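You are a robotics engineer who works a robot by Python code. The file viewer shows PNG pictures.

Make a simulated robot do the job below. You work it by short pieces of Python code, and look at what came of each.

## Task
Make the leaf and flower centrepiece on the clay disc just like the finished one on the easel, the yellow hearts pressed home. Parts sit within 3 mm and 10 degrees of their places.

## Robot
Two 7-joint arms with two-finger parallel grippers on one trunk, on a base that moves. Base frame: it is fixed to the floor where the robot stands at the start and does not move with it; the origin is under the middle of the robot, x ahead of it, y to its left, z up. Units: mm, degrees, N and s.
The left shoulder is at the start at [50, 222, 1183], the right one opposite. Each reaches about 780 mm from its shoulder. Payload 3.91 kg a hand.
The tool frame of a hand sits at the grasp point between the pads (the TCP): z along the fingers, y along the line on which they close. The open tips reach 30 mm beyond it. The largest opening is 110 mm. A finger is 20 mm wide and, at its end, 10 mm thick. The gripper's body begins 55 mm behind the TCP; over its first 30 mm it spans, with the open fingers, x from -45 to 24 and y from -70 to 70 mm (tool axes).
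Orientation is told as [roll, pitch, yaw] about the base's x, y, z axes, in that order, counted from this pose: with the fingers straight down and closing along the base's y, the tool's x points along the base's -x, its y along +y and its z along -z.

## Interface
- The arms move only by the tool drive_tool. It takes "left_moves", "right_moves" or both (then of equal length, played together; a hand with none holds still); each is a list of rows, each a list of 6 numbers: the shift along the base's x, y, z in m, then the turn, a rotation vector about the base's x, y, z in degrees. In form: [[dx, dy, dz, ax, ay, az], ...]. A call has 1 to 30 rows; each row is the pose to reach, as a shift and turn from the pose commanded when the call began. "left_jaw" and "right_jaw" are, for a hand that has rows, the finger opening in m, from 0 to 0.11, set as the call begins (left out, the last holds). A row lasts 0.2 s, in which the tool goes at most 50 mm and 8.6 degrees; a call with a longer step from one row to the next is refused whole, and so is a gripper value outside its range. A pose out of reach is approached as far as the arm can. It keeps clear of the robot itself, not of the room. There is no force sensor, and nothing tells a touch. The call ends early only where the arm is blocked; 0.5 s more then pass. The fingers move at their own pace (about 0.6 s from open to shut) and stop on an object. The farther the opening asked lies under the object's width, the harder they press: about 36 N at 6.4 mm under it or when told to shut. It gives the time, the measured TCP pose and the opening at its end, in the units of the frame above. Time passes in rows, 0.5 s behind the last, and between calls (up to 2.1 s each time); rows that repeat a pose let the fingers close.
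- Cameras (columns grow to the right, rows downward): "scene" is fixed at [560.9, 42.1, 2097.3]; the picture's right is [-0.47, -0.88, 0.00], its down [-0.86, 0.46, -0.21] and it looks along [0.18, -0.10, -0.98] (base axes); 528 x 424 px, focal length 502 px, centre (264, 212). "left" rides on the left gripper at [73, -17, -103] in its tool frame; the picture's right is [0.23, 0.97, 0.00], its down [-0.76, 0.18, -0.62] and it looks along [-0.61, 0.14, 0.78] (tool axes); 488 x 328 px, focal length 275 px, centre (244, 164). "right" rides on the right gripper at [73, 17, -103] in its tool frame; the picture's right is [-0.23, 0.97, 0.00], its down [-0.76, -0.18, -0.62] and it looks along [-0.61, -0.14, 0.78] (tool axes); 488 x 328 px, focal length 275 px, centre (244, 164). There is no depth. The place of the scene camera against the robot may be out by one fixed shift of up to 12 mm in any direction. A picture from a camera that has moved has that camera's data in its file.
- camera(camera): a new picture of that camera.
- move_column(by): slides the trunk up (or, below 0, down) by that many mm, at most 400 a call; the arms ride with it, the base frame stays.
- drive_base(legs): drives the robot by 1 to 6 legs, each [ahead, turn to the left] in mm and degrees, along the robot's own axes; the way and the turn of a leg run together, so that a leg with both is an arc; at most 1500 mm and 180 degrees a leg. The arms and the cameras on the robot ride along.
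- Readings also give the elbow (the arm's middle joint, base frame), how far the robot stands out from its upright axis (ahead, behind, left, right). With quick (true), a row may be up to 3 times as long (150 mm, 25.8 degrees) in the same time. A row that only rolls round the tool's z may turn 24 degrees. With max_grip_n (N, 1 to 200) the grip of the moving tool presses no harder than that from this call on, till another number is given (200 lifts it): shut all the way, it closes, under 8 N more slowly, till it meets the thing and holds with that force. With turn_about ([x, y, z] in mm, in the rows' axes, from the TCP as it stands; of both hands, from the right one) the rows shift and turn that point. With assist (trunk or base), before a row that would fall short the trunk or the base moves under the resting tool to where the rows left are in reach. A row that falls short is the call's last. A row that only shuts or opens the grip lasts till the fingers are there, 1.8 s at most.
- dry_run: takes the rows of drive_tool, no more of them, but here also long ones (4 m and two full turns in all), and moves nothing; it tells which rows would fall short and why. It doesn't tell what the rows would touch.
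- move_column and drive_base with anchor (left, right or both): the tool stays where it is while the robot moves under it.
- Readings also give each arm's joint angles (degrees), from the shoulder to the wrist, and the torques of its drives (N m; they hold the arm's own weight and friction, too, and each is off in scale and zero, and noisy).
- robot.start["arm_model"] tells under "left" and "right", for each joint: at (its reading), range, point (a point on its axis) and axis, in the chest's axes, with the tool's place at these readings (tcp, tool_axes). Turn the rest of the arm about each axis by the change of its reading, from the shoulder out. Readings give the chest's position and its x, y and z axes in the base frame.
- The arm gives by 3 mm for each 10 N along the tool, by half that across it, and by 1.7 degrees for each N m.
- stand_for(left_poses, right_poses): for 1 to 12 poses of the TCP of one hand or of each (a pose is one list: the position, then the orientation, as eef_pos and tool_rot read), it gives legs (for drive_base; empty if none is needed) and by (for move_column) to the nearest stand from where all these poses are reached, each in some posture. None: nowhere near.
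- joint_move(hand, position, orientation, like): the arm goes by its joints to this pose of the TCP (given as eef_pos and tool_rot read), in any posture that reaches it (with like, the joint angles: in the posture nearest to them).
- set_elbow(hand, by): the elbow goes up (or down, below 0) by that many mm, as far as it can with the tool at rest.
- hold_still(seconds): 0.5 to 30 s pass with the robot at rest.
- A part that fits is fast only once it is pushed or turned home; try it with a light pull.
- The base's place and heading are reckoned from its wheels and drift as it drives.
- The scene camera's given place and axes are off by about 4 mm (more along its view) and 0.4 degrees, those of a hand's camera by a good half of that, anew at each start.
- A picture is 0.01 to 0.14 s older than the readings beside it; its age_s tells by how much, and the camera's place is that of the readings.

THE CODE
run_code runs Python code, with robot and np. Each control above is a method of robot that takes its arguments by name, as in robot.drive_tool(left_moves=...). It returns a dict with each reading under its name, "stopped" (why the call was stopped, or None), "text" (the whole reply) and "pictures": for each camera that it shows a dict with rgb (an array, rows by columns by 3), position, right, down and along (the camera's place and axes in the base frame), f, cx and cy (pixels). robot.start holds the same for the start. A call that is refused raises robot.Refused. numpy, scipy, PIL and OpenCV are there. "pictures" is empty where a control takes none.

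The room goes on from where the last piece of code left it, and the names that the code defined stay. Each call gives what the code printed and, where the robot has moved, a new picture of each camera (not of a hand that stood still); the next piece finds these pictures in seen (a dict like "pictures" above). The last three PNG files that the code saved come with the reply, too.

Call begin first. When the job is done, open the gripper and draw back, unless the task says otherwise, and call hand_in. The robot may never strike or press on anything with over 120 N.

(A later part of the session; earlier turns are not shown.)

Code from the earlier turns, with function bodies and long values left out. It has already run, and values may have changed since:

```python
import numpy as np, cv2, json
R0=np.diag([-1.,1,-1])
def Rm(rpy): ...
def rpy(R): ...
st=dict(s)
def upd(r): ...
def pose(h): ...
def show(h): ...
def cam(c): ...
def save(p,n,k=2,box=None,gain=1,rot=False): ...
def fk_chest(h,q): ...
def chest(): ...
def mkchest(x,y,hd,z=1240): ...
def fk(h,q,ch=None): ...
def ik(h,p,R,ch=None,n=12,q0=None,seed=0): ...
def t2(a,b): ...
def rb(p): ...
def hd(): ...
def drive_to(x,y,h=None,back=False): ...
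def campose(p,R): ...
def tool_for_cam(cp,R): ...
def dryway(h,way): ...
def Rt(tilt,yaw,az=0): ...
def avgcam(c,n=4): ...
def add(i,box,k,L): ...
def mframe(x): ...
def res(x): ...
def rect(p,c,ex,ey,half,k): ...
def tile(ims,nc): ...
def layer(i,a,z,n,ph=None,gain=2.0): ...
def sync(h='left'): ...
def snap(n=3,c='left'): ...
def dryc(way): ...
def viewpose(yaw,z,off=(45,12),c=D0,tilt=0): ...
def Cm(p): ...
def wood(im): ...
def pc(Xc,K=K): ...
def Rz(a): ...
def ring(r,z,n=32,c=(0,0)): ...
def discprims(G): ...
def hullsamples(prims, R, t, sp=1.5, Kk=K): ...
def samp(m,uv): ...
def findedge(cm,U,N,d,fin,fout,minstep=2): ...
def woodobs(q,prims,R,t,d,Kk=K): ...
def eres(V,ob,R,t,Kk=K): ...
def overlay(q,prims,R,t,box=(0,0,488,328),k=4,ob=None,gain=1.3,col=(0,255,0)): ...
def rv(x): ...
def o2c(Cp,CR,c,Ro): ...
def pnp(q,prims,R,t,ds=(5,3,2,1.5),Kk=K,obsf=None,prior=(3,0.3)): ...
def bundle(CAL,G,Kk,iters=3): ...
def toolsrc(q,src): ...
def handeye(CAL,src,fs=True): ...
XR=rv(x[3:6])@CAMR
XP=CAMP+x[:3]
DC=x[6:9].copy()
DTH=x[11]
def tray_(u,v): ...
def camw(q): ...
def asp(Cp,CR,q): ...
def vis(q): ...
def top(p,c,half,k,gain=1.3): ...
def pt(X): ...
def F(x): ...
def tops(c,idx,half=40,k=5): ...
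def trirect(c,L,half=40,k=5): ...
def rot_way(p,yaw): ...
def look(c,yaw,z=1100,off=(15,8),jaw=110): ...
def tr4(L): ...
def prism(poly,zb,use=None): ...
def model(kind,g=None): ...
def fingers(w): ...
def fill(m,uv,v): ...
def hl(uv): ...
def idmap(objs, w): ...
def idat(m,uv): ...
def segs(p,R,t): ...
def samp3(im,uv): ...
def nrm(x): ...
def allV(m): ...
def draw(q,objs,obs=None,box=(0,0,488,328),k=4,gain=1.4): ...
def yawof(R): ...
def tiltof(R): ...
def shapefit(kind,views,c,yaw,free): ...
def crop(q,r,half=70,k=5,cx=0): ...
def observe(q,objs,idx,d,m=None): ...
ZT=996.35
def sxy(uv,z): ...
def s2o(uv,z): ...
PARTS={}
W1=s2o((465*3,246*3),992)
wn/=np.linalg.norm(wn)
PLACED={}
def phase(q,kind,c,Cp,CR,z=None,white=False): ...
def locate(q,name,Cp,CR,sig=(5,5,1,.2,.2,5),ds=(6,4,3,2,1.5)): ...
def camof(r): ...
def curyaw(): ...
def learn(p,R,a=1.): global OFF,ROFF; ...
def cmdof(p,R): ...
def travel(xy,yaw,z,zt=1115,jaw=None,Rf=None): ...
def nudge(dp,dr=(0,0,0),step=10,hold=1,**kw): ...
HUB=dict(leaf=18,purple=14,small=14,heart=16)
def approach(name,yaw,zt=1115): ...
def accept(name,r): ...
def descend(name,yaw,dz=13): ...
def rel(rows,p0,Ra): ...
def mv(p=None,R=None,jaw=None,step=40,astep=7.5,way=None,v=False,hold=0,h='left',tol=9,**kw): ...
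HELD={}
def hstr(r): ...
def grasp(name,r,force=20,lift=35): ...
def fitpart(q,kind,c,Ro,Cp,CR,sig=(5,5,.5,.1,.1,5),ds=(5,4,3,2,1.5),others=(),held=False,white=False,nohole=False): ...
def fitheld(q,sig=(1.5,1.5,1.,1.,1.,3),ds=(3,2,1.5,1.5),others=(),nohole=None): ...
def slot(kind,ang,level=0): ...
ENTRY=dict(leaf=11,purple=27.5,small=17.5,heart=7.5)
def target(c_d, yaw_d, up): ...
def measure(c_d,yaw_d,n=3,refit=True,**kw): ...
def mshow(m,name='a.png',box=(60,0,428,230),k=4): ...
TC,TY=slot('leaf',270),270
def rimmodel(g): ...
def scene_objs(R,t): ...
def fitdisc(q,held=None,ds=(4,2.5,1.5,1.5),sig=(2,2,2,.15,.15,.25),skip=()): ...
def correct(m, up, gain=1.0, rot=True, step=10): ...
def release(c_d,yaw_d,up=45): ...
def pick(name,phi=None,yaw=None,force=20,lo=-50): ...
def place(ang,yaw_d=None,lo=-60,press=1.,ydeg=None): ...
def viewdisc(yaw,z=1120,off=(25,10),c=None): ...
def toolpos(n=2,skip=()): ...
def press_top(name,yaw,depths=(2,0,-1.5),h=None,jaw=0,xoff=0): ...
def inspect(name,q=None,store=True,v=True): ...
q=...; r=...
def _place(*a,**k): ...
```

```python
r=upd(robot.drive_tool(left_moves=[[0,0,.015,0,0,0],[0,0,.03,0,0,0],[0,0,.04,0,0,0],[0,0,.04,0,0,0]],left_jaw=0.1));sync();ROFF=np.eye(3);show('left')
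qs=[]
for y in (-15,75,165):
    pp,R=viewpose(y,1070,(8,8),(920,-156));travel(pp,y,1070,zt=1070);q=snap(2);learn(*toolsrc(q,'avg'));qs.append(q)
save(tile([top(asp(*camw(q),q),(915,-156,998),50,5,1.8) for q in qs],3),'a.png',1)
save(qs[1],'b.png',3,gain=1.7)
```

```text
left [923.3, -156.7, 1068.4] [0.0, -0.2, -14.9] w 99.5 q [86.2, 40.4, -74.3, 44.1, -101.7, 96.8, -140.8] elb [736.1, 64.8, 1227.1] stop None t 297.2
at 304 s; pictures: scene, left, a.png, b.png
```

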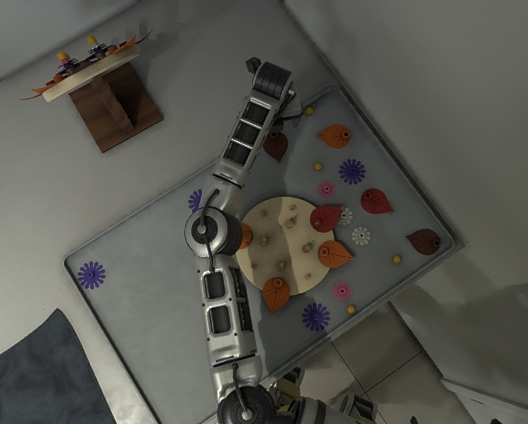

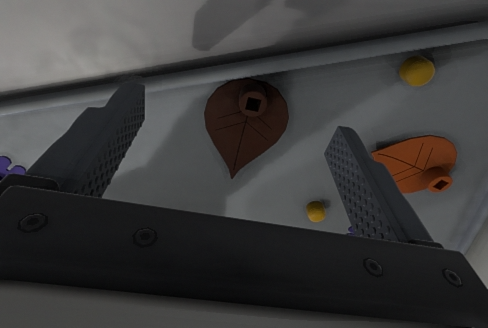

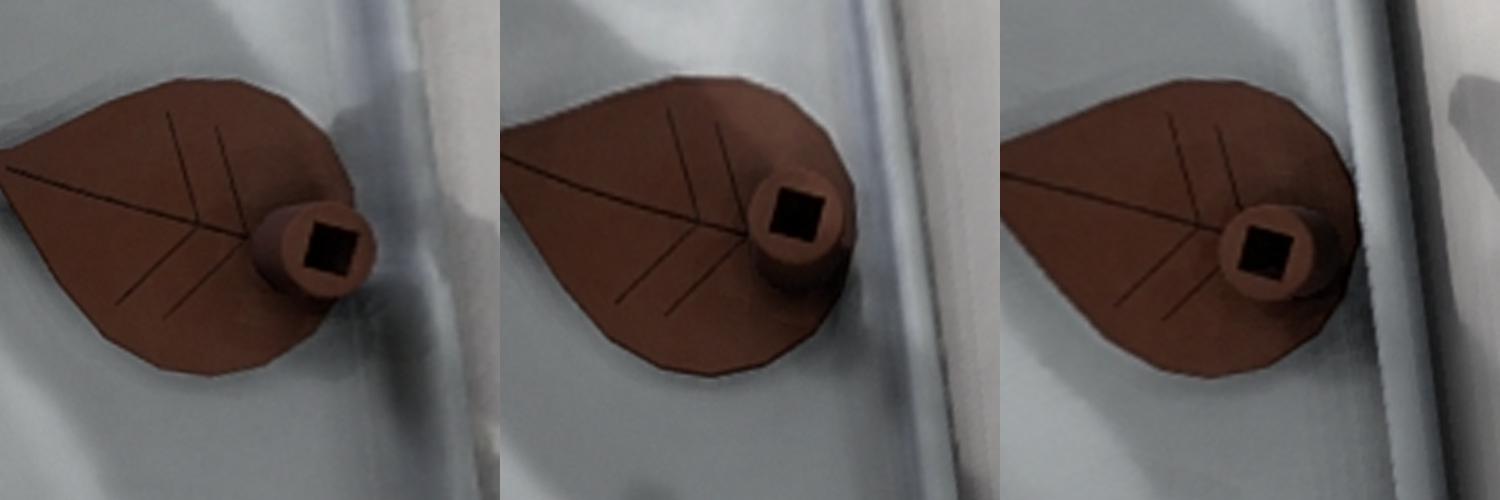

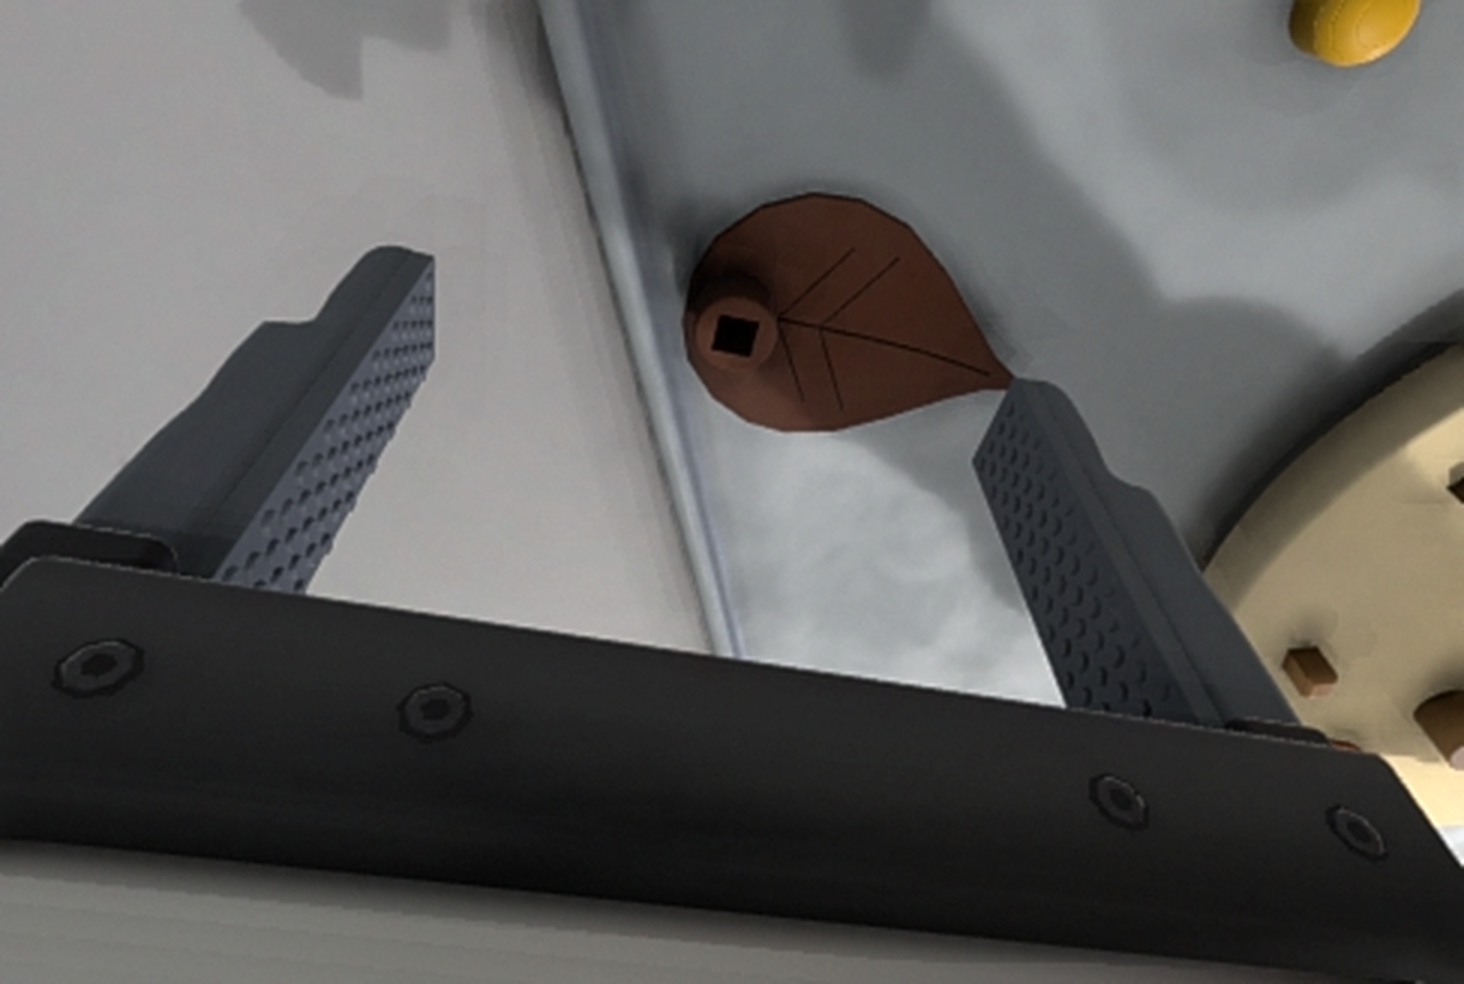

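```python
tA,tB,tC=[s2o((u*3,v*3),1008) for u,v in [(62,258.5),(338,84),(457,244)]];print(tA,tB,tC)
ex=Rz(6.7)[:2,0];ey=Rz(6.7)[:2,1]
print('far',tA@ex,tB@ex,np.array([940,-156])@ex,'near',tC@ex,'right',tB@ey,tC@ey,'left',tA@ey)
TRAY=dict(far=np.array([939.5,-156])@ex,near=tC@ex+10,right=max(tB@ey,tC@ey)+10,left=tA@ey-10)
def outline(kind,c,yaw):
    m=model(kind);V=m[0]['V'];P=V[:len(V)//2] if kind!='heart' else V[:32]
    return (P@Rz(yaw).T)[:,:2]+c[:2]
def pdist(pts,poly): return min(-cv2.pointPolygonTest(poly.astype(np.float32),(float(x),float(y)),True) for x,y in pts)
def clear(name,yaw,xo=0,op=14):
    v=PARTS[name];R=Rm([0,0,yaw])[:2,:2];h=HUB[v['kind']]/2
    def foot(th): return np.array([[x+xo,sg*y] for sg in(1,-1) for x in(-10.3,0,10.3) for y in np.linspace(h,h+op/2+th,4)])@R.T+v['c'][:2]
    a=foot(11);b=foot(17.5);o={}
    o['rim']=min(TRAY['far']-(a@ex).max(),(a@ex).min()-TRAY['near'],(a@ey).min()-TRAY['right'],TRAY['left']-(a@ey).max())
    o['disc']=np.linalg.norm(b-DC[:2],axis=1).min()-108
    for k,p in PARTS.items():
        if k==name: continue
        if k in PLACED:
            if p['kind']=='leaf': P=PLACED[k];o[k]=pdist(b,outline('leaf',DC+Rz(DTH)@P['tc'],DTH+P['ty']))
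        else: o[k]=pdist(a,outline(p['kind'],p['c'],p['yaw']))
    body=np.array([[x+xo,y] for x in(-52,52) for y in(-72,72)]+[[100+xo,-50],[100+xo,15]])@R.T+v['c'][:2]
    o['wall']=((body-W1)@wn).min()
    return {k:round(float(x),1) for k,x in o.items() if x<12}
for n in PARTS:
    if n not in PLACED: print(n,round(PARTS[n]['yaw']),[(y,clear(n,y)) for y in(7,52,97,142,187)])
```

```text
[877.01184723 383.59661363] [ 968.16931074 -346.60052315] [ 519.41900116 -399.28335934]
far 915.7769256279652 921.1192046948241 915.3797755786809 near 469.2870229212988 right -457.19049383217754 -457.1575110700114 left 278.6552792611127
bA 165 [(7, {'rim': 4.9}), (52, {'rim': -11.1}), (97, {'rim': -11.7}), (142, {'rim': -11.0}), (187, {'rim': 4.9})]
oC 64 [(7, {'wall': 3.7}), (52, {'wall': -30.2}), (97, {'wall': -24.0}), (142, {'wall': -11.7}), (187, {'wall': 3.7})]
r2 -149 [(7, {}), (52, {'puC': 9.7, 'wall': 11.0}), (97, {'puC': 7.7}), (142, {}), (187, {})]
bB 50 [(7, {'rim': -0.4, 'wall': -17.1}), (52, {'rim': -9.1, 'wall': -51.1}), (97, {'rim': -9.8, 'wall': -44.9}), (142, {'rim': -9.0, 'wall': -32.6}), (187, {'rim': -0.4, 'wall': -17.1})]
puA 0 [(7, {'rim': -1.9}), (52, {'rim': -1.8}), (97, {}), (142, {'rim': -1.9}), (187, {'rim': -1.9})]
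puB 0 [(7, {}), (52, {}), (97, {}), (142, {}), (187, {})]
puC 0 [(7, {}), (52, {'wall': 5.7}), (97, {'wall': 11.9}), (142, {}), (187, {})]
puD 0 [(7, {}), (52, {'rim': 6.5}), (97, {'rim': 6.4}), (142, {'rim': 6.6}), (187, {})]
pk2 0 [(7, {}), (52, {'r1': 9.7}), (97, {'r1': 11.2}), (142, {}), (187, {})]
pk1 0 [(7, {}), (52, {'y1': 9.4}), (97, {'y1': 9.4}), (142, {}), (187, {})]
w2 0 [(7, {'disc': 7.0, 'r1': -17.1}), (52, {'r1': 0.3}), (97, {'r1': -6.9}), (142, {'disc': 8.8, 'r1': -19.4}), (187, {'disc': 7.0, 'r1': -17.1})]
w1 0 [(7, {}), (52, {}), (97, {}), (142, {}), (187, {})]
y4 0 [(7, {'rim': 1.9}), (52, {'rim': -13.4, 'wall': 5.8}), (97, {'rim': -13.8}), (142, {'rim': -13.3}), (187, {'rim': 1.9})]
y3 0 [(7, {}), (52, {'pk2': 7.4}), (97, {'pk2': 7.1}), (142, {}), (187, {})]
y2 0 [(7, {}), (52, {'rim': 10.6}), (97, {'rim': 10.3}), (142, {'rim': 10.7}), (187, {})]
y1 0 [(7, {'rim': -7.5, 'pk1': 11.0}), (52, {'rim': -22.8, 'pk1': -0.2}), (97, {'rim': -23.2, 'pk1': 0.9}), (142, {'rim': -22.7, 'pk1': 3.7}), (187, {'rim': -7.5, 'pk1': 11.0})]
at 304 s; pictures: none, as the robot has not moved
```

```python
TRAY['near']-=7;TRAY['right']-=4
pick('bA',yaw=6.7);place(0)
print(clear('r2',211))
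pick('r2',180,lo=0);place(90)
```

```text
bA hover [ 924.1 -156.4  996.5] 164.8 298 0.19
bA low [ 923.84 -156.19  995.98] 164.8 347 0.21 to go [ -0.87   0.26 -12.49]
 open   c [-0.31  0.08 30.46] tilt [-0.08  0.45] yaw 158.20 n 307 e 0.28
 lifted c [-0.1   0.01 31.04] tilt [0.2  0.09] yaw 157.83 n 268 e 0.28 w 16.0
 err [-0.49  1.07 21.53] [ 0.52 -0.31  0.22] | disc n 199 593 e 0.29 x [-0.4  0.1  0.1  0.   0.   0.1] | c [-0.02  0.07 30.86] tilt [0.42 0.01] yaw 158.04 n 260 e 0.29
 err [ 0.15 -0.99 13.14] [-0.16 -0.13  0.17] | disc n 176 528 e 0.22 x [-0.1  0.3  0.6  0.  -0.   0.2] | c [ 0.01  0.06 30.84] tilt [ 0.47 -0.02] yaw 158.03 n 265 e 0.27
 err [ 0.77 -0.04 13.25] [-0.22 -0.17  0.15] | disc n 167 519 e 0.22 x [ 0.  -0.2 -0.5  0.  -0.1  0.1] | c [ 0.    0.07 30.84] tilt [ 0.46 -0.04] yaw 158.03 n 268 e 0.27
 err [-0.32  0.47 13.61] [-0.11 -0.27  0.14] | disc n 167 530 e 0.22 x [-0.6 -1.1 -0.6  0.  -0.1  0.2] | c [ 0.02  0.07 30.87] tilt [0.57 0.01] yaw 158.06 n 262 e 0.28
 err [-0.55 -0.09 14.12] [-0.19 -0.14  0.14] | disc n 176 543 e 0.25 x [-0.1  0.9 -0.3 -0.  -0.   0.1] | c [ 0.01  0.07 30.87] tilt [ 0.47 -0.01] yaw 158.03 n 264 e 0.28
 err [ 0.05 -0.27  7.42] [-0.21 -0.26  0.12] | disc n 167 534 e 0.22 x [-1.4 -0.6  0.5 -0.  -0.   0.1] | c [ 0.03  0.06 30.85] tilt [ 0.5  -0.12] yaw 158.03 n 268 e 0.28
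 err [-0.19  0.16  0.33] [-0.13 -0.37  0.16] | disc n 140 469 e 0.26 x [ 0.2  0.5  0.8  0.  -0.  -0. ] | c [ 0.06  0.09 30.88] tilt [ 0.67 -0.1 ] yaw 158.09 n 269 e 0.28
bA seat err [-0.    0.26 -0.56] tilt [-0.18  0.17] yaw err 0.16 n 248 e 0.24 disc 636 [-0.5  0.1  0.1  0.   0.   0.1]
{}
r2 hover [ 702.5 -277.1  995.7] -149.4 263 0.29
r2 low [ 702.65 -278.45  997.69] -149.4 255 0.37 to go [  0.26   0.12 -13.54]
 open   c [ 0.05  0.02 31.09] tilt [-0.11 -0.05] yaw 0.24 n 137 e 0.45
 lifted c [ 0.17  0.2  30.37] tilt [-0.3  -0.51] yaw -0.38 n 49 e 0.53 w 17.0
Traceback (most recent call last):
  File "code64", line 5, in <module>
    pick('r2',180,lo=0);place(90)
    ~~~~^^^^^^^^^^^^^^^
  File "code55", line 14, in pick
    if abs(q['w']-HUB[k]+1.3)>2.2 or a['e']>.45: save(crop(q,a,100,6),'a.png',1);raise RuntimeError('grip doubtful')
                                                                                 ^^^^^^^^^^^^^^^^^^^^^^^^^^^^^^^^^^^
RuntimeError: grip doubtful
at 342 s; pictures: scene, left, b.png, c.png, a.png
```

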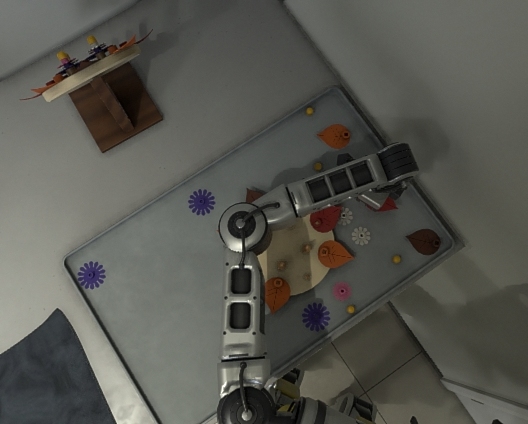

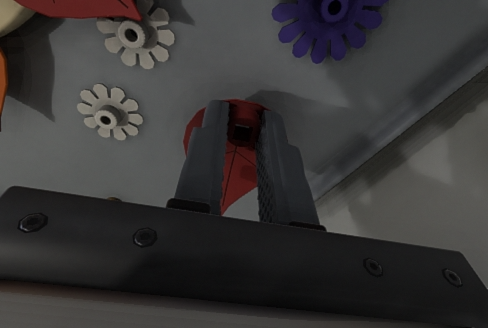

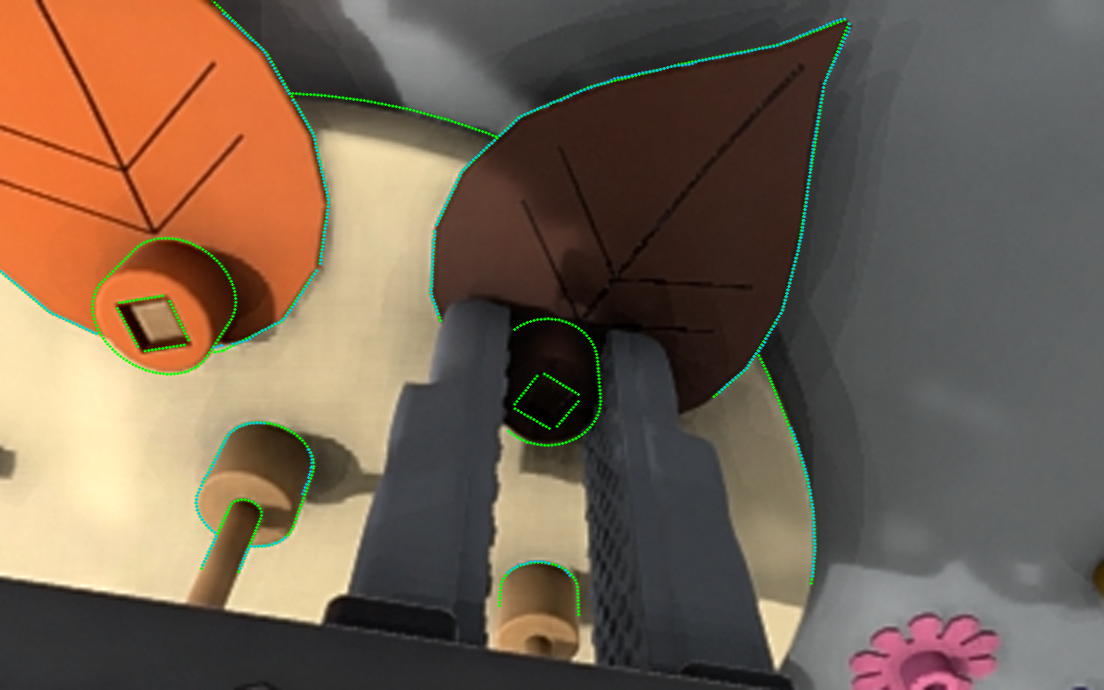

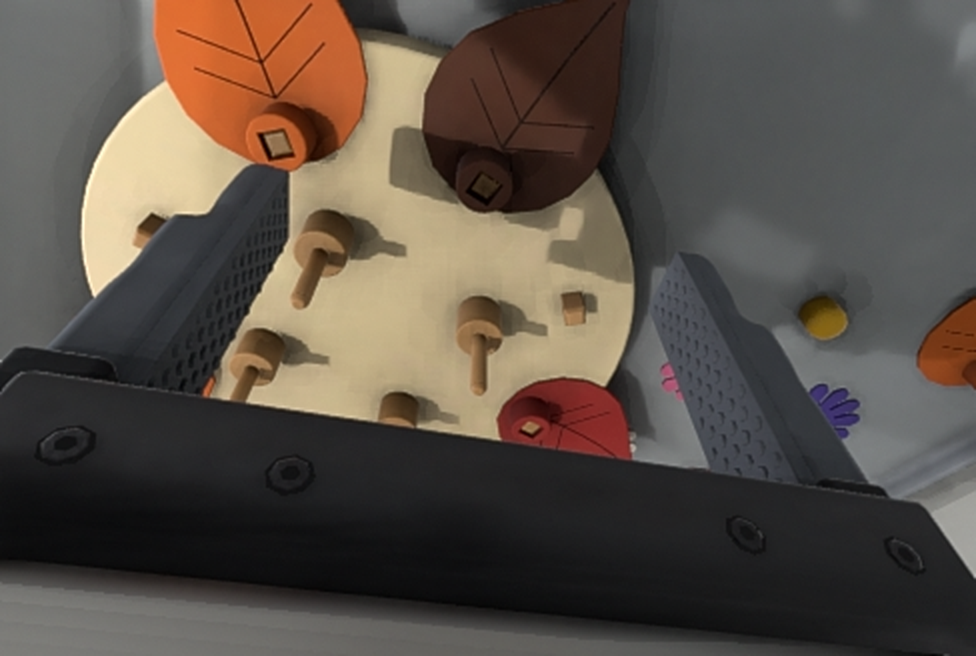

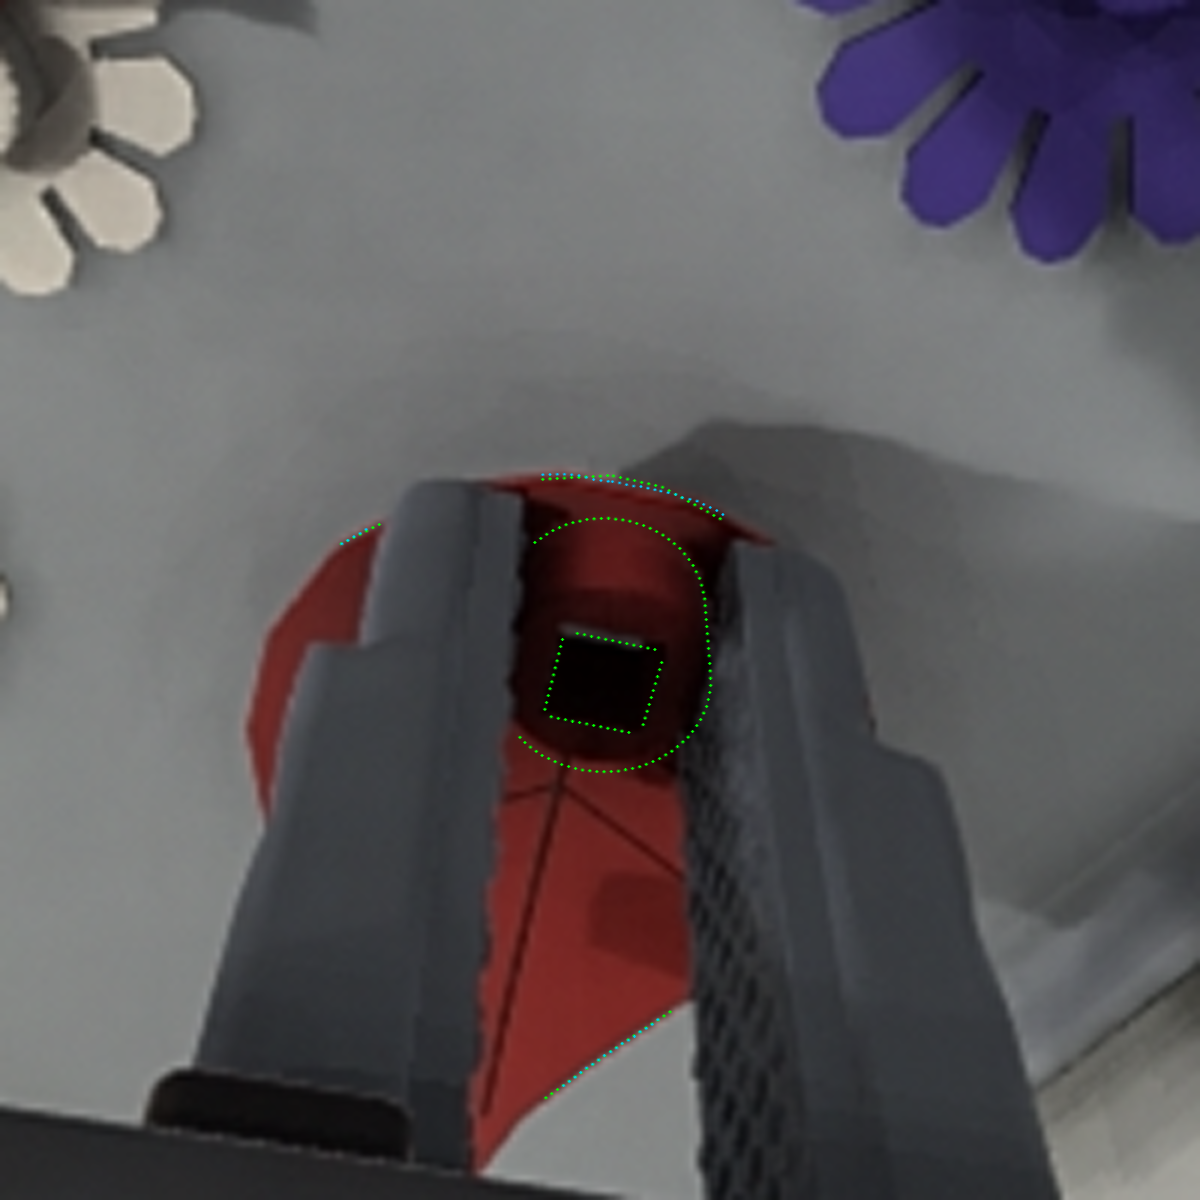

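```python
for u,v in [(550,298),(532,366),(496,368),(470,435),(410,577),(905,360),(932,442),(970,457),(990,520),(1055,685)]:
    o,d=tray_(u/3,v/3);X=o+d*(10-o[0])/d[0];print((abs(X[1])-20).round(1),X[2].round(1),end=' | ')
def setdown(xy,pyaw,lo=-50,drop=0.3):
    name=HELD['name'];k=HELD['kind'];Rp=Rz(pyaw);R=Rp@HELD['Ro'].T;p=np.r_[xy,ZT]-R@HELD['c'];y=(rpy(R)[2]-lo)%360+lo
    travel(p,y,p[2]+12,Rf=R);q=snap(1);learn(*toolsrc(q,'avg'))
    mv(*cmdof(p+[0,0,drop],R),step=4,hold=1);mv(jaw=HUB[k]+14,hold=3);nudge([0,0,40],step=15,hold=0)
    PARTS[name].update(c=np.array(xy,float),yaw=pyaw);HELD.clear()
HELD.update(c=np.array([.1,0,31.]),Ro=R0@Rz(0))
setdown((760,190),90,lo=0)
```

```text
11.1 21.1 | 10.1 0.2 | 14.6 -2.1 | 14.2 -17.9 | 14.2 -42.4 | 9.4 25.2 | 9.3 0.6 | 14.9 -1.5 | 14.3 -16.0 | 14.6 -43.6 |
at 350 s; pictures: scene, left
```

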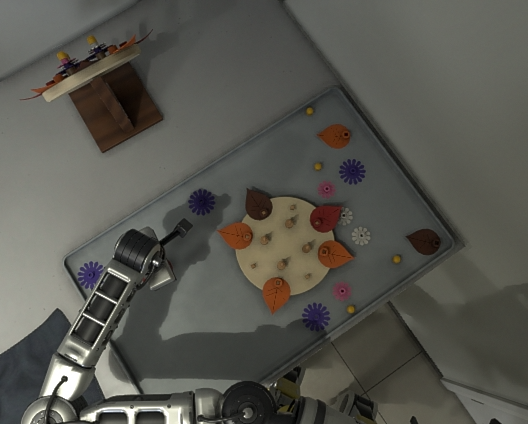

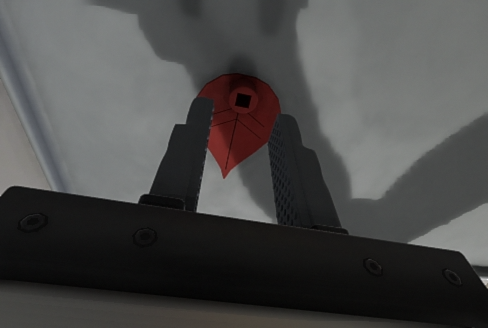

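```python
def fingers(w):
    out=[]
    for sg in (1,-1):
        y=w/2
        a=np.array([[x,sg*yy,z] for x in(-10,10.6) for yy in (y-.2,y+11.2) for z in(28,-1)])
        b=np.array([[x,sg*yy,z] for x in(-10,10.6) for yy in (y-.2,y+15.7) for z in(0,-60)])
        out.append([(P-XP)@XR for P in (a,b)])
    return out
def servo(tc,ty,up,tol=.3,n=7,**kw):
    for i in range(n):
        m=measure(tc,ty,**kw)
        if (np.linalg.norm(m['e'][:2])<tol+.03*i and abs(m['e'][2]-up)<1 and np.abs(m['er']).max()<.9) or i==n-1: break
        correct(m,up,gain=.9 if np.linalg.norm(m['e'][:2])>1.3 else .55,rot=np.abs(m['er']).max()>.7)
    return m
def place(ang,yaw_d=None,lo=-60,press=1.):
    k=HELD['kind'];name=HELD['name'];tc=slot(k,ang);ty=ang if yaw_d is None else yaw_d;E=ENTRY[k]
    globals().update(TC=tc,TY=ty)
    p,R=target(tc,ty,E+8);y=(rpy(R)[2]-lo)%360+lo
    travel(p,y,p[2],Rf=R)
    m=measure(tc,ty);learn(m['d']['p'],m['d']['R'])
    if m['d']['e']>.45 or np.linalg.norm(m['e'][:2])>4: mshow(m);raise RuntimeError('disc fit doubtful')
    correct(m,E+2,gain=.8);m=servo(tc,ty,E+2)
    goals={'leaf':[E-3.5,0],'purple':[E-4,E-14,0],'small':[E-4,0]}[k];c0=m['a']['c'].copy()
    for i,g in enumerate(goals):
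        correct(m,g,gain=.4 if i else 0,rot=False,step=2 if i==0 else 3);m=measure(tc,ty)
        if m['e'][2]>g+1.5 or abs(m['a']['c'][2]-c0[2])>1.3 or np.abs(m['er'][:2]).max()>3: mshow(m);globals().update(LM=m);raise RuntimeError('stalled')
    mshow(m,'b.png',k=3)
    nudge([0,0,-press-max(0,m['e'][2])],step=1);release(tc,ty);mv(jaw=100,hold=2)
    q,d,r=inspect(name);save(q,'c.png',2,gain=1.4)
pick('r2',-40,lo=0);place(90,lo=0)
```

```text
r2 hover [760.5 189.  995.8] 90.6 293 0.14
r2 low [761.5  188.58 997.58] 90.6 294 0.16 to go [ -0.04   0.03 -13.29]
 open   c [-1.02  1.12 30.99] tilt [-0.04 -0.08] yaw -140.17 n 307 e 0.19
 lifted c [-0.6  -0.01 31.43] tilt [0.43 0.59] yaw -140.20 n 252 e 0.21 w 17.0
 err [-0.13 -0.1  19.73] [ 0.54  0.35 -0.21] | disc n 251 884 e 0.28 x [ 0.  -1.   1.8  0.3  0.3  0.1] | c [-0.6 -0.  31.3] tilt [0.71 0.66] yaw -140.38 n 249 e 0.21
 err [-0.22 -0.02 15.07] [ 0.26 -0.01 -0.31] | disc n 228 848 e 0.27 x [-0.2  0.2  2.5  0.2  0.4  0.1] | c [-0.58  0.01 31.29] tilt [0.77 0.76] yaw -140.41 n 250 e 0.22
 err [ 0.2   0.89 12.63] [ 0.28 -0.1  -0.31] | disc n 215 821 e 0.26 x [ 0.2 -0.2  1.8  0.2  0.2  0.1] | c [-0.59 -0.   31.29] tilt [0.76 0.71] yaw -140.43 n 249 e 0.21
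 err [ 0.21  0.87 12.3 ] [ 0.3  -0.11 -0.31] | disc n 212 823 e 0.27 x [ 0.2 -0.1  1.3  0.2  0.2  0.1] | c [-0.59 -0.   31.3 ] tilt [0.78 0.72] yaw -140.44 n 249 e 0.21
 err [-0.16 -0.   12.35] [ 0.27 -0.1  -0.29] | disc n 216 830 e 0.27 x [0.6 0.3 2.1 0.2 0.3 0.2] | c [-0.59 -0.   31.29] tilt [0.78 0.73] yaw -140.44 n 250 e 0.21
 err [-0.35 -0.06  8.15] [ 0.19 -0.05 -0.3 ] | disc n 198 801 e 0.27 x [-0.7 -0.   1.3  0.2  0.3  0.1] | c [-0.6  -0.03 31.36] tilt [0.71 0.72] yaw -140.42 n 249 e 0.20
 err [-0.2  -0.03  0.73] [ 0.38  0.11 -0.26] | disc n 161 741 e 0.26 x [-0.  -0.5  1.6  0.2  0.1  0.1] | c [-0.66 -0.12 31.6 ] tilt [0.51 0.89] yaw -140.44 n 249 e 0.20
r2 seat err [-0.23 -0.16  0.2 ] tilt [ 0.28 -0.99] yaw err -0.47 n 250 e 0.28 disc 830 [-0.2 -0.4  0.4  0.1  0.1  0.1]
at 372 s; pictures: scene, left, b.png, c.png
```

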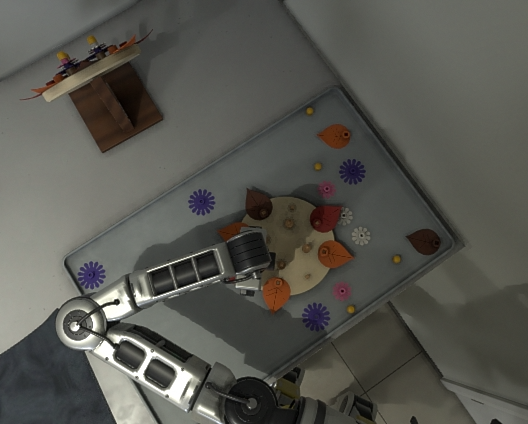

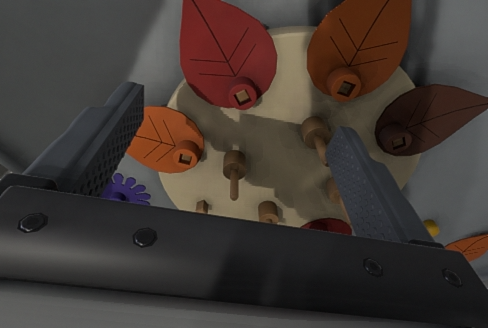

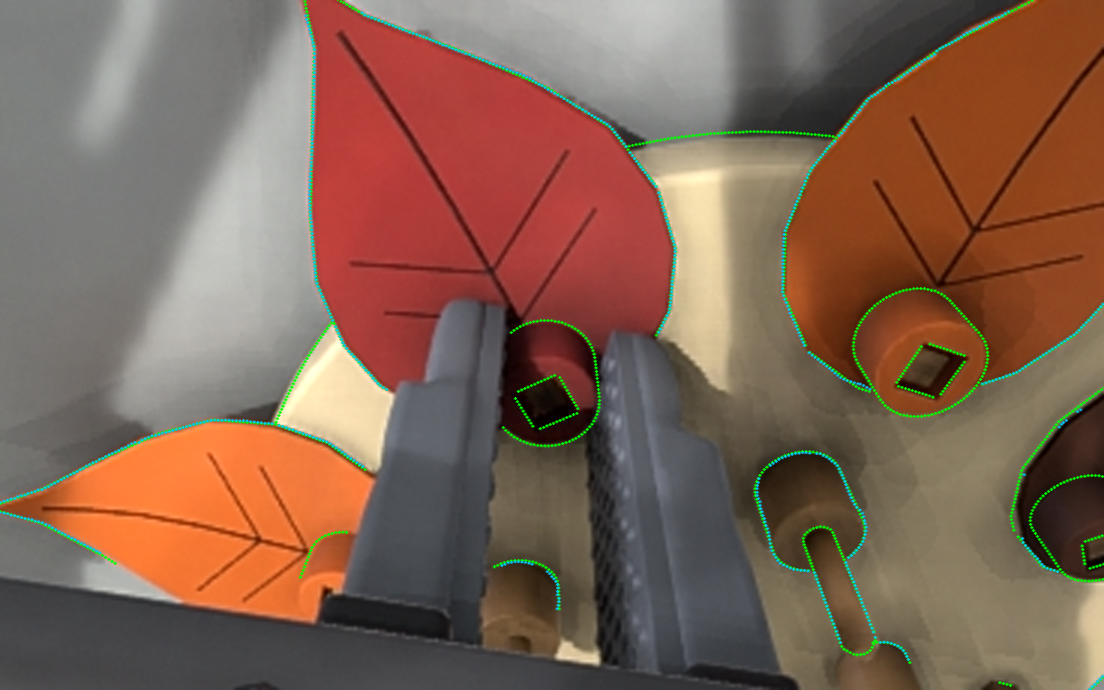

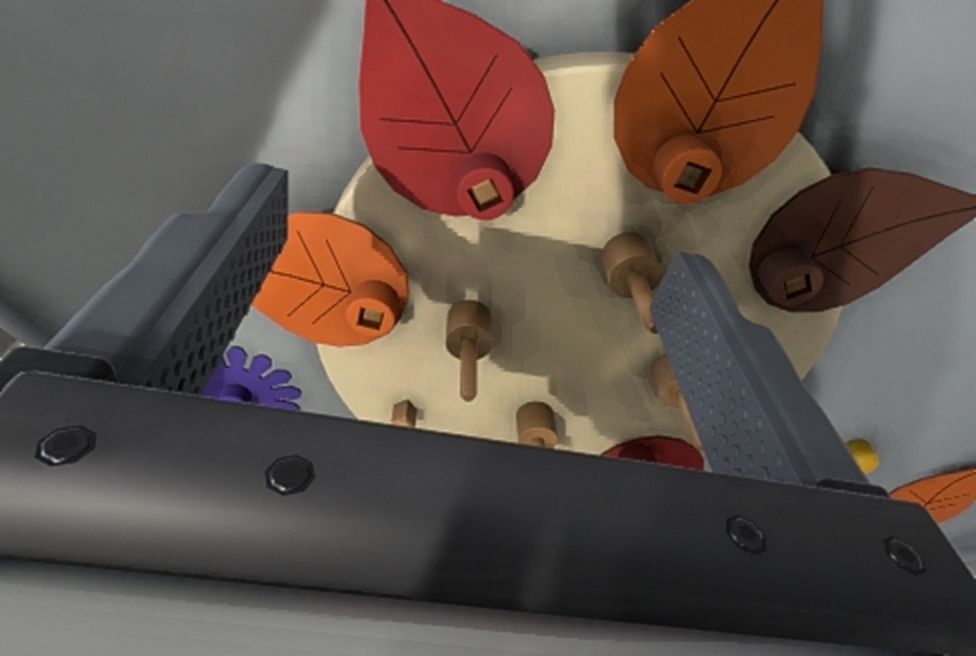

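```python
def placef(ang,gyaw,**kw):
    k=HELD['kind'];per=360/14 if k=='purple' else 36.
    rel_=yawof(R0@HELD['Ro'])  # part yaw minus gripper yaw
    ty=90+per*np.round((gyaw+rel_-DTH-90)/per)
    place(ang,ty,lo=gyaw-180,**kw)
print(clear('puB',60))
q,a=pick('puB',yaw=60);save(crop(q,a,90,6),'a.png',1)
placef(225,52)
```

```text
{}
puB hover [856.7  58.8 997.1] 9.0 271 0.1
puB low [856.7   58.54 996.45] 9.0 303 0.14 to go [ -0.77  -0.93 -12.28]
 open   c [-0.97  1.52 30.73] tilt [0.15 0.04] yaw -51.08 n 223 e 0.14
 lifted c [-0.62  0.11 30.56] tilt [ 0.25 -0.83] yaw -50.34 n 229 e 0.28 w 13.3
 err [ 0.52 -1.12 32.5 ] [ 0.66  0.4  -0.02] | disc n 214 1019 e 0.28 x [ 0.9  0.4 -1.   0.3  0.2  0.1] | c [-0.72  0.14 30.76] tilt [ 0.26 -0.99] yaw -50.32 n 227 e 0.31
 err [ 0.88  0.15 31.7 ] [-0.23  0.07  0.02] | disc n 220 1045 e 0.29 x [ 1.1 -0.5  1.5  0.4  0.3  0.1] | c [-0.72  0.14 30.76] tilt [ 0.2  -1.02] yaw -50.30 n 224 e 0.31
 err [ 0.64  0.49 30.01] [-0.39 -0.02  0.02] | disc n 225 1051 e 0.28 x [ 0.3 -1.   0.3  0.2  0.1  0.1] | c [-0.71  0.14 30.76] tilt [ 0.18 -1.  ] yaw -50.32 n 230 e 0.30
 err [ 0.59  0.6  29.36] [-0.42 -0.08 -0.02] | disc n 228 1052 e 0.28 x [ 0.4 -1.  -0.4  0.2  0.1  0.1] | c [-0.71  0.15 30.77] tilt [ 0.16 -0.92] yaw -50.34 n 230 e 0.33
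 err [ 0.36  0.23 29.37] [-0.39 -0.02 -0.  ] | disc n 215 1033 e 0.28 x [ 0.7  1.1 -0.   0.2  0.2  0.1] | c [-0.72  0.14 30.77] tilt [ 0.18 -0.97] yaw -50.32 n 228 e 0.30
 err [ 0.2  -0.39 29.39] [-0.35 -0.02 -0.01] | disc n 206 1012 e 0.28 x [0.6 0.5 0.  0.3 0.2 0.1] | c [-0.72  0.14 30.79] tilt [ 0.14 -0.97] yaw -50.33 n 227 e 0.31
 err [-0.27 -0.16 29.38] [-0.36  0.02 -0.02] | disc n 201 1015 e 0.27 x [ 0.9 -0.5  0.3  0.2  0.2  0.1] | c [-0.72  0.13 30.78] tilt [ 0.16 -1.01] yaw -50.32 n 227 e 0.32
 err [-0.38  0.04 25.01] [-0.37 -0.18 -0.02] | disc n 203 1025 e 0.28 x [ 0.8 -0.   0.1  0.2  0.2  0.1] | c [-0.69  0.12 30.74] tilt [ 0.08 -0.96] yaw -50.36 n 226 e 0.31
Traceback (most recent call last):
  File "code67", line 9, in <module>
    placef(225,52)
    ~~~~~~^^^^^^^^
  File "code67", line 6, in placef
    place(ang,ty,lo=gyaw-180,**kw)
    ~~~~~^^^^^^^^^^^^^^^^^^^^^^^^^
  File "code66", line 27, in place
    if m['e'][2]>g+1.5 or abs(m['a']['c'][2]-c0[2])>1.3 or np.abs(m['er'][:2]).max()>3: mshow(m);globals().update(LM=m);raise RuntimeError('stalled')
                                                                                                                        ^^^^^^^^^^^^^^^^^^^^^^^^^^^^^
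RuntimeError: stalled
at 392 s; pictures: scene, left, a.png
```

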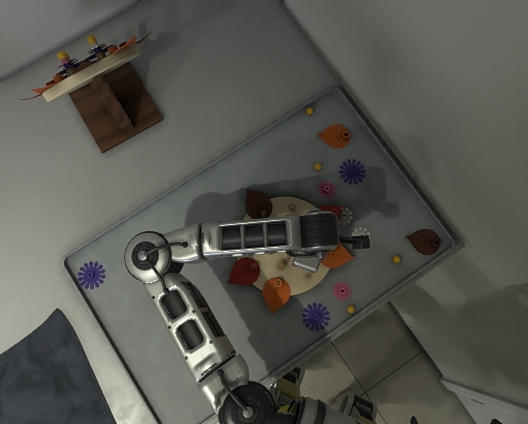

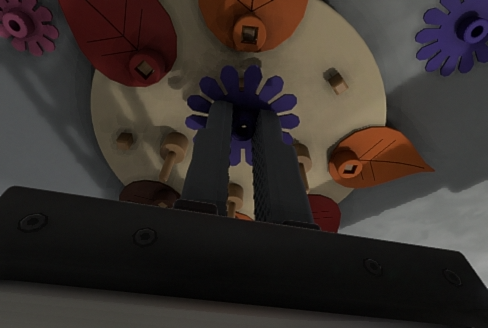

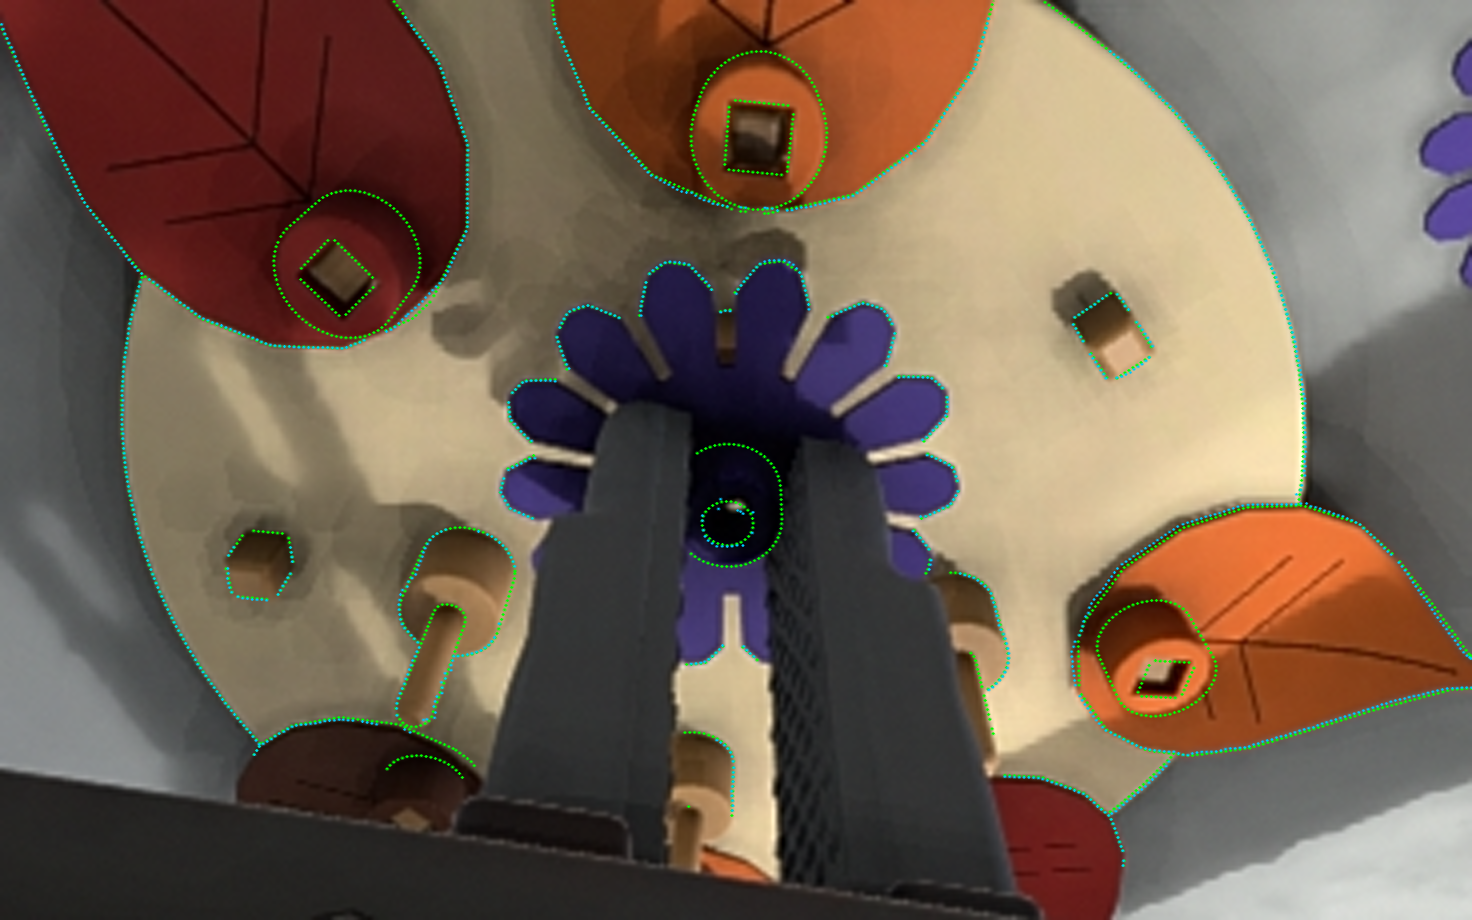

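```python
def fitheld(q,sig=(1.5,1.5,1.,1.,1.,3),ds=(3,2,1.5,1.5),others=(),nohole=None):
    return fitpart(q,HELD['kind'],HELD['c'],HELD['Ro'],XP,XR,sig=sig,ds=ds,held=True,white=HELD['name'][0]=='w',others=others,nohole=(q['w']<20) if nohole is None else nohole)
m=measure(TC,TY);print(st['left_joint torques'])
nudge([0,0,-2],step=1);m=measure(TC,TY);print(st['left_joint torques'])
nudge([0,0,-1.5],step=1);m=measure(TC,TY);print(st['left_joint torques'])
```

```text
err [-0.38  0.07 24.92] [-0.31 -0.27 -0.02] | disc n 201 1027 e 0.29 x [ 0.8 -0.   0.1  0.3  0.2  0.1] | c [-0.71  0.13 30.83] tilt [-0.02 -0.94] yaw -50.37 n 207 e 0.20
[9.14, -0.1, 4.3, 0.18, 0.15, -0.07, -0.06]
 err [ 0.   -0.26 22.15] [-0.18 -0.25 -0.07] | disc n 201 1028 e 0.28 x [ 1.  -0.4  1.4  0.4  0.2  0.1] | c [-0.67  0.12 30.77] tilt [-0.05 -0.89] yaw -50.40 n 207 e 0.23
[9.82, 0.03, 4.97, 0.7, 0.05, -0.08, -0.07]
 err [-0.03 -0.26 20.56] [-0.34 -0.24 -0.1 ] | disc n 207 1028 e 0.29 x [0.1 0.1 0.8 0.3 0.2 0. ] | c [-0.64  0.11 30.72] tilt [-0.03 -0.84] yaw -50.42 n 207 e 0.22
[9.94, 0.01, 5.36, 0.31, -0.05, 0.12, -0.04]
at 393 s; pictures: scene, left
```

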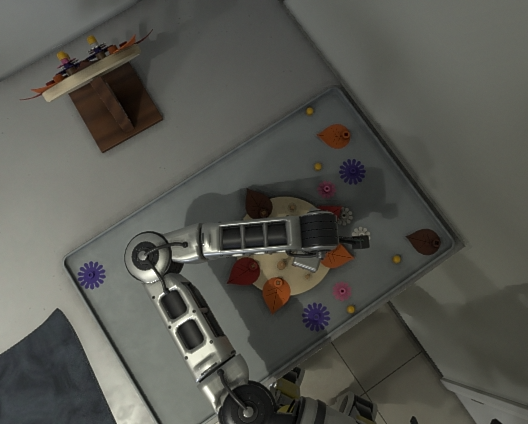

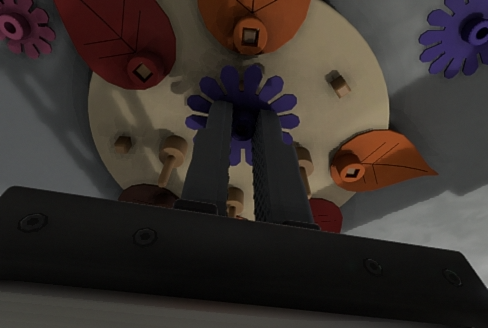

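```python
def feed(m,tc,ty,maxlag=4.,steps=(4,2.5,7),end=0.):
    c0=m['a']['c'].copy();z0=m['e'][2];fed=0;i=0
    while m['e'][2]>end+.7:
        dz=min(steps[min(i,len(steps)-1)],m['e'][2]-end+.3);lag=fed-(z0-m['e'][2])
        if lag>1.8: dz=min(dz,1.2)
        g=.35 if i>1 else 0
        nudge(np.r_[-g*m['e'][:2],-dz],step=1.5 if i<2 else 3);fed+=dz;i+=1
        m=measure(tc,ty,n=2);lag=fed-(z0-m['e'][2])
        if (lag>maxlag and m['e'][2]>end+.7) or abs(m['a']['c'][2]-c0[2])>1.5 or np.abs(m['er'][:2]).max()>3.5:
            mshow(m);globals().update(LM=m);nudge([0,0,max(lag-1,0)],step=2);raise RuntimeError('stalled, lag %.1f'%lag)
    return m,fed-(z0-m['e'][2])
def finish(m,tc,ty,lag,press=1.):
    name=HELD['name'];mshow(m,'b.png',k=3)
    nudge([0,0,-max(0,press+max(0,m['e'][2])-max(lag,0))],step=1);release(tc,ty);mv(jaw=100,hold=2)
    q,d,r=inspect(name);save(q,'c.png',2,gain=1.4)
def place(ang,yaw_d=None,lo=-60,press=1.):
    k=HELD['kind'];name=HELD['name'];tc=slot(k,ang);ty=ang if yaw_d is None else yaw_d;E=ENTRY[k]
    globals().update(TC=tc,TY=ty)
    p,R=target(tc,ty,E+9);y=(rpy(R)[2]-lo)%360+lo
    travel(p,y,p[2],Rf=R)
    m=measure(tc,ty);learn(m['d']['p'],m['d']['R'])
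    if m['d']['e']>.45 or np.linalg.norm(m['e'][:2])>4: mshow(m);raise RuntimeError('disc fit doubtful')
    correct(m,E+1.5,gain=.8);m=servo(tc,ty,E+1.5)
    m,lag=feed(m,tc,ty);finish(m,tc,ty,lag,press)
m,lag=feed(m,TC,TY,steps=(6,7));finish(m,TC,TY,lag)
```

```text
err [ 0.41  0.29 14.63] [-0.4  -0.33 -0.1 ] | disc n 204 1024 e 0.29 x [ 0.8 -0.5  1.1  0.3  0.1  0.1] | c [-0.63  0.1  30.7 ] tilt [-0.01 -0.76] yaw -50.45 n 207 e 0.21
 err [0.04 0.1  8.14] [-0.52 -0.34 -0.08] | disc n 197 1015 e 0.28 x [ 0.4 -0.3  0.5  0.4  0.2  0.1] | c [-0.59  0.08 30.61] tilt [ 0.15 -0.72] yaw -50.44 n 208 e 0.20
 err [-0.08 -0.14  1.66] [-0.4  -0.17 -0.07] | disc n 195 1002 e 0.27 x [ 0.6 -0.1  1.   0.4  0.   0.2] | c [-0.57  0.06 30.54] tilt [ 0.27 -0.76] yaw -50.42 n 205 e 0.20
 err [-0.12 -0.14 -0.28] [-0.53 -0.11 -0.06] | disc n 190 1003 e 0.27 x [ 0.5 -0.5  0.   0.4  0.1  0.2] | c [-0.58  0.07 30.53] tilt [ 0.42 -0.74] yaw -50.41 n 206 e 0.18
puB seat err [ 0.16 -0.03 -0.72] tilt [0.21 0.29] yaw err 0.81 n 245 e 0.19 disc 1000 [0.5 0.1 0.4 0.2 0.1 0.2]
at 401 s; pictures: scene, left, b.png, c.png
```

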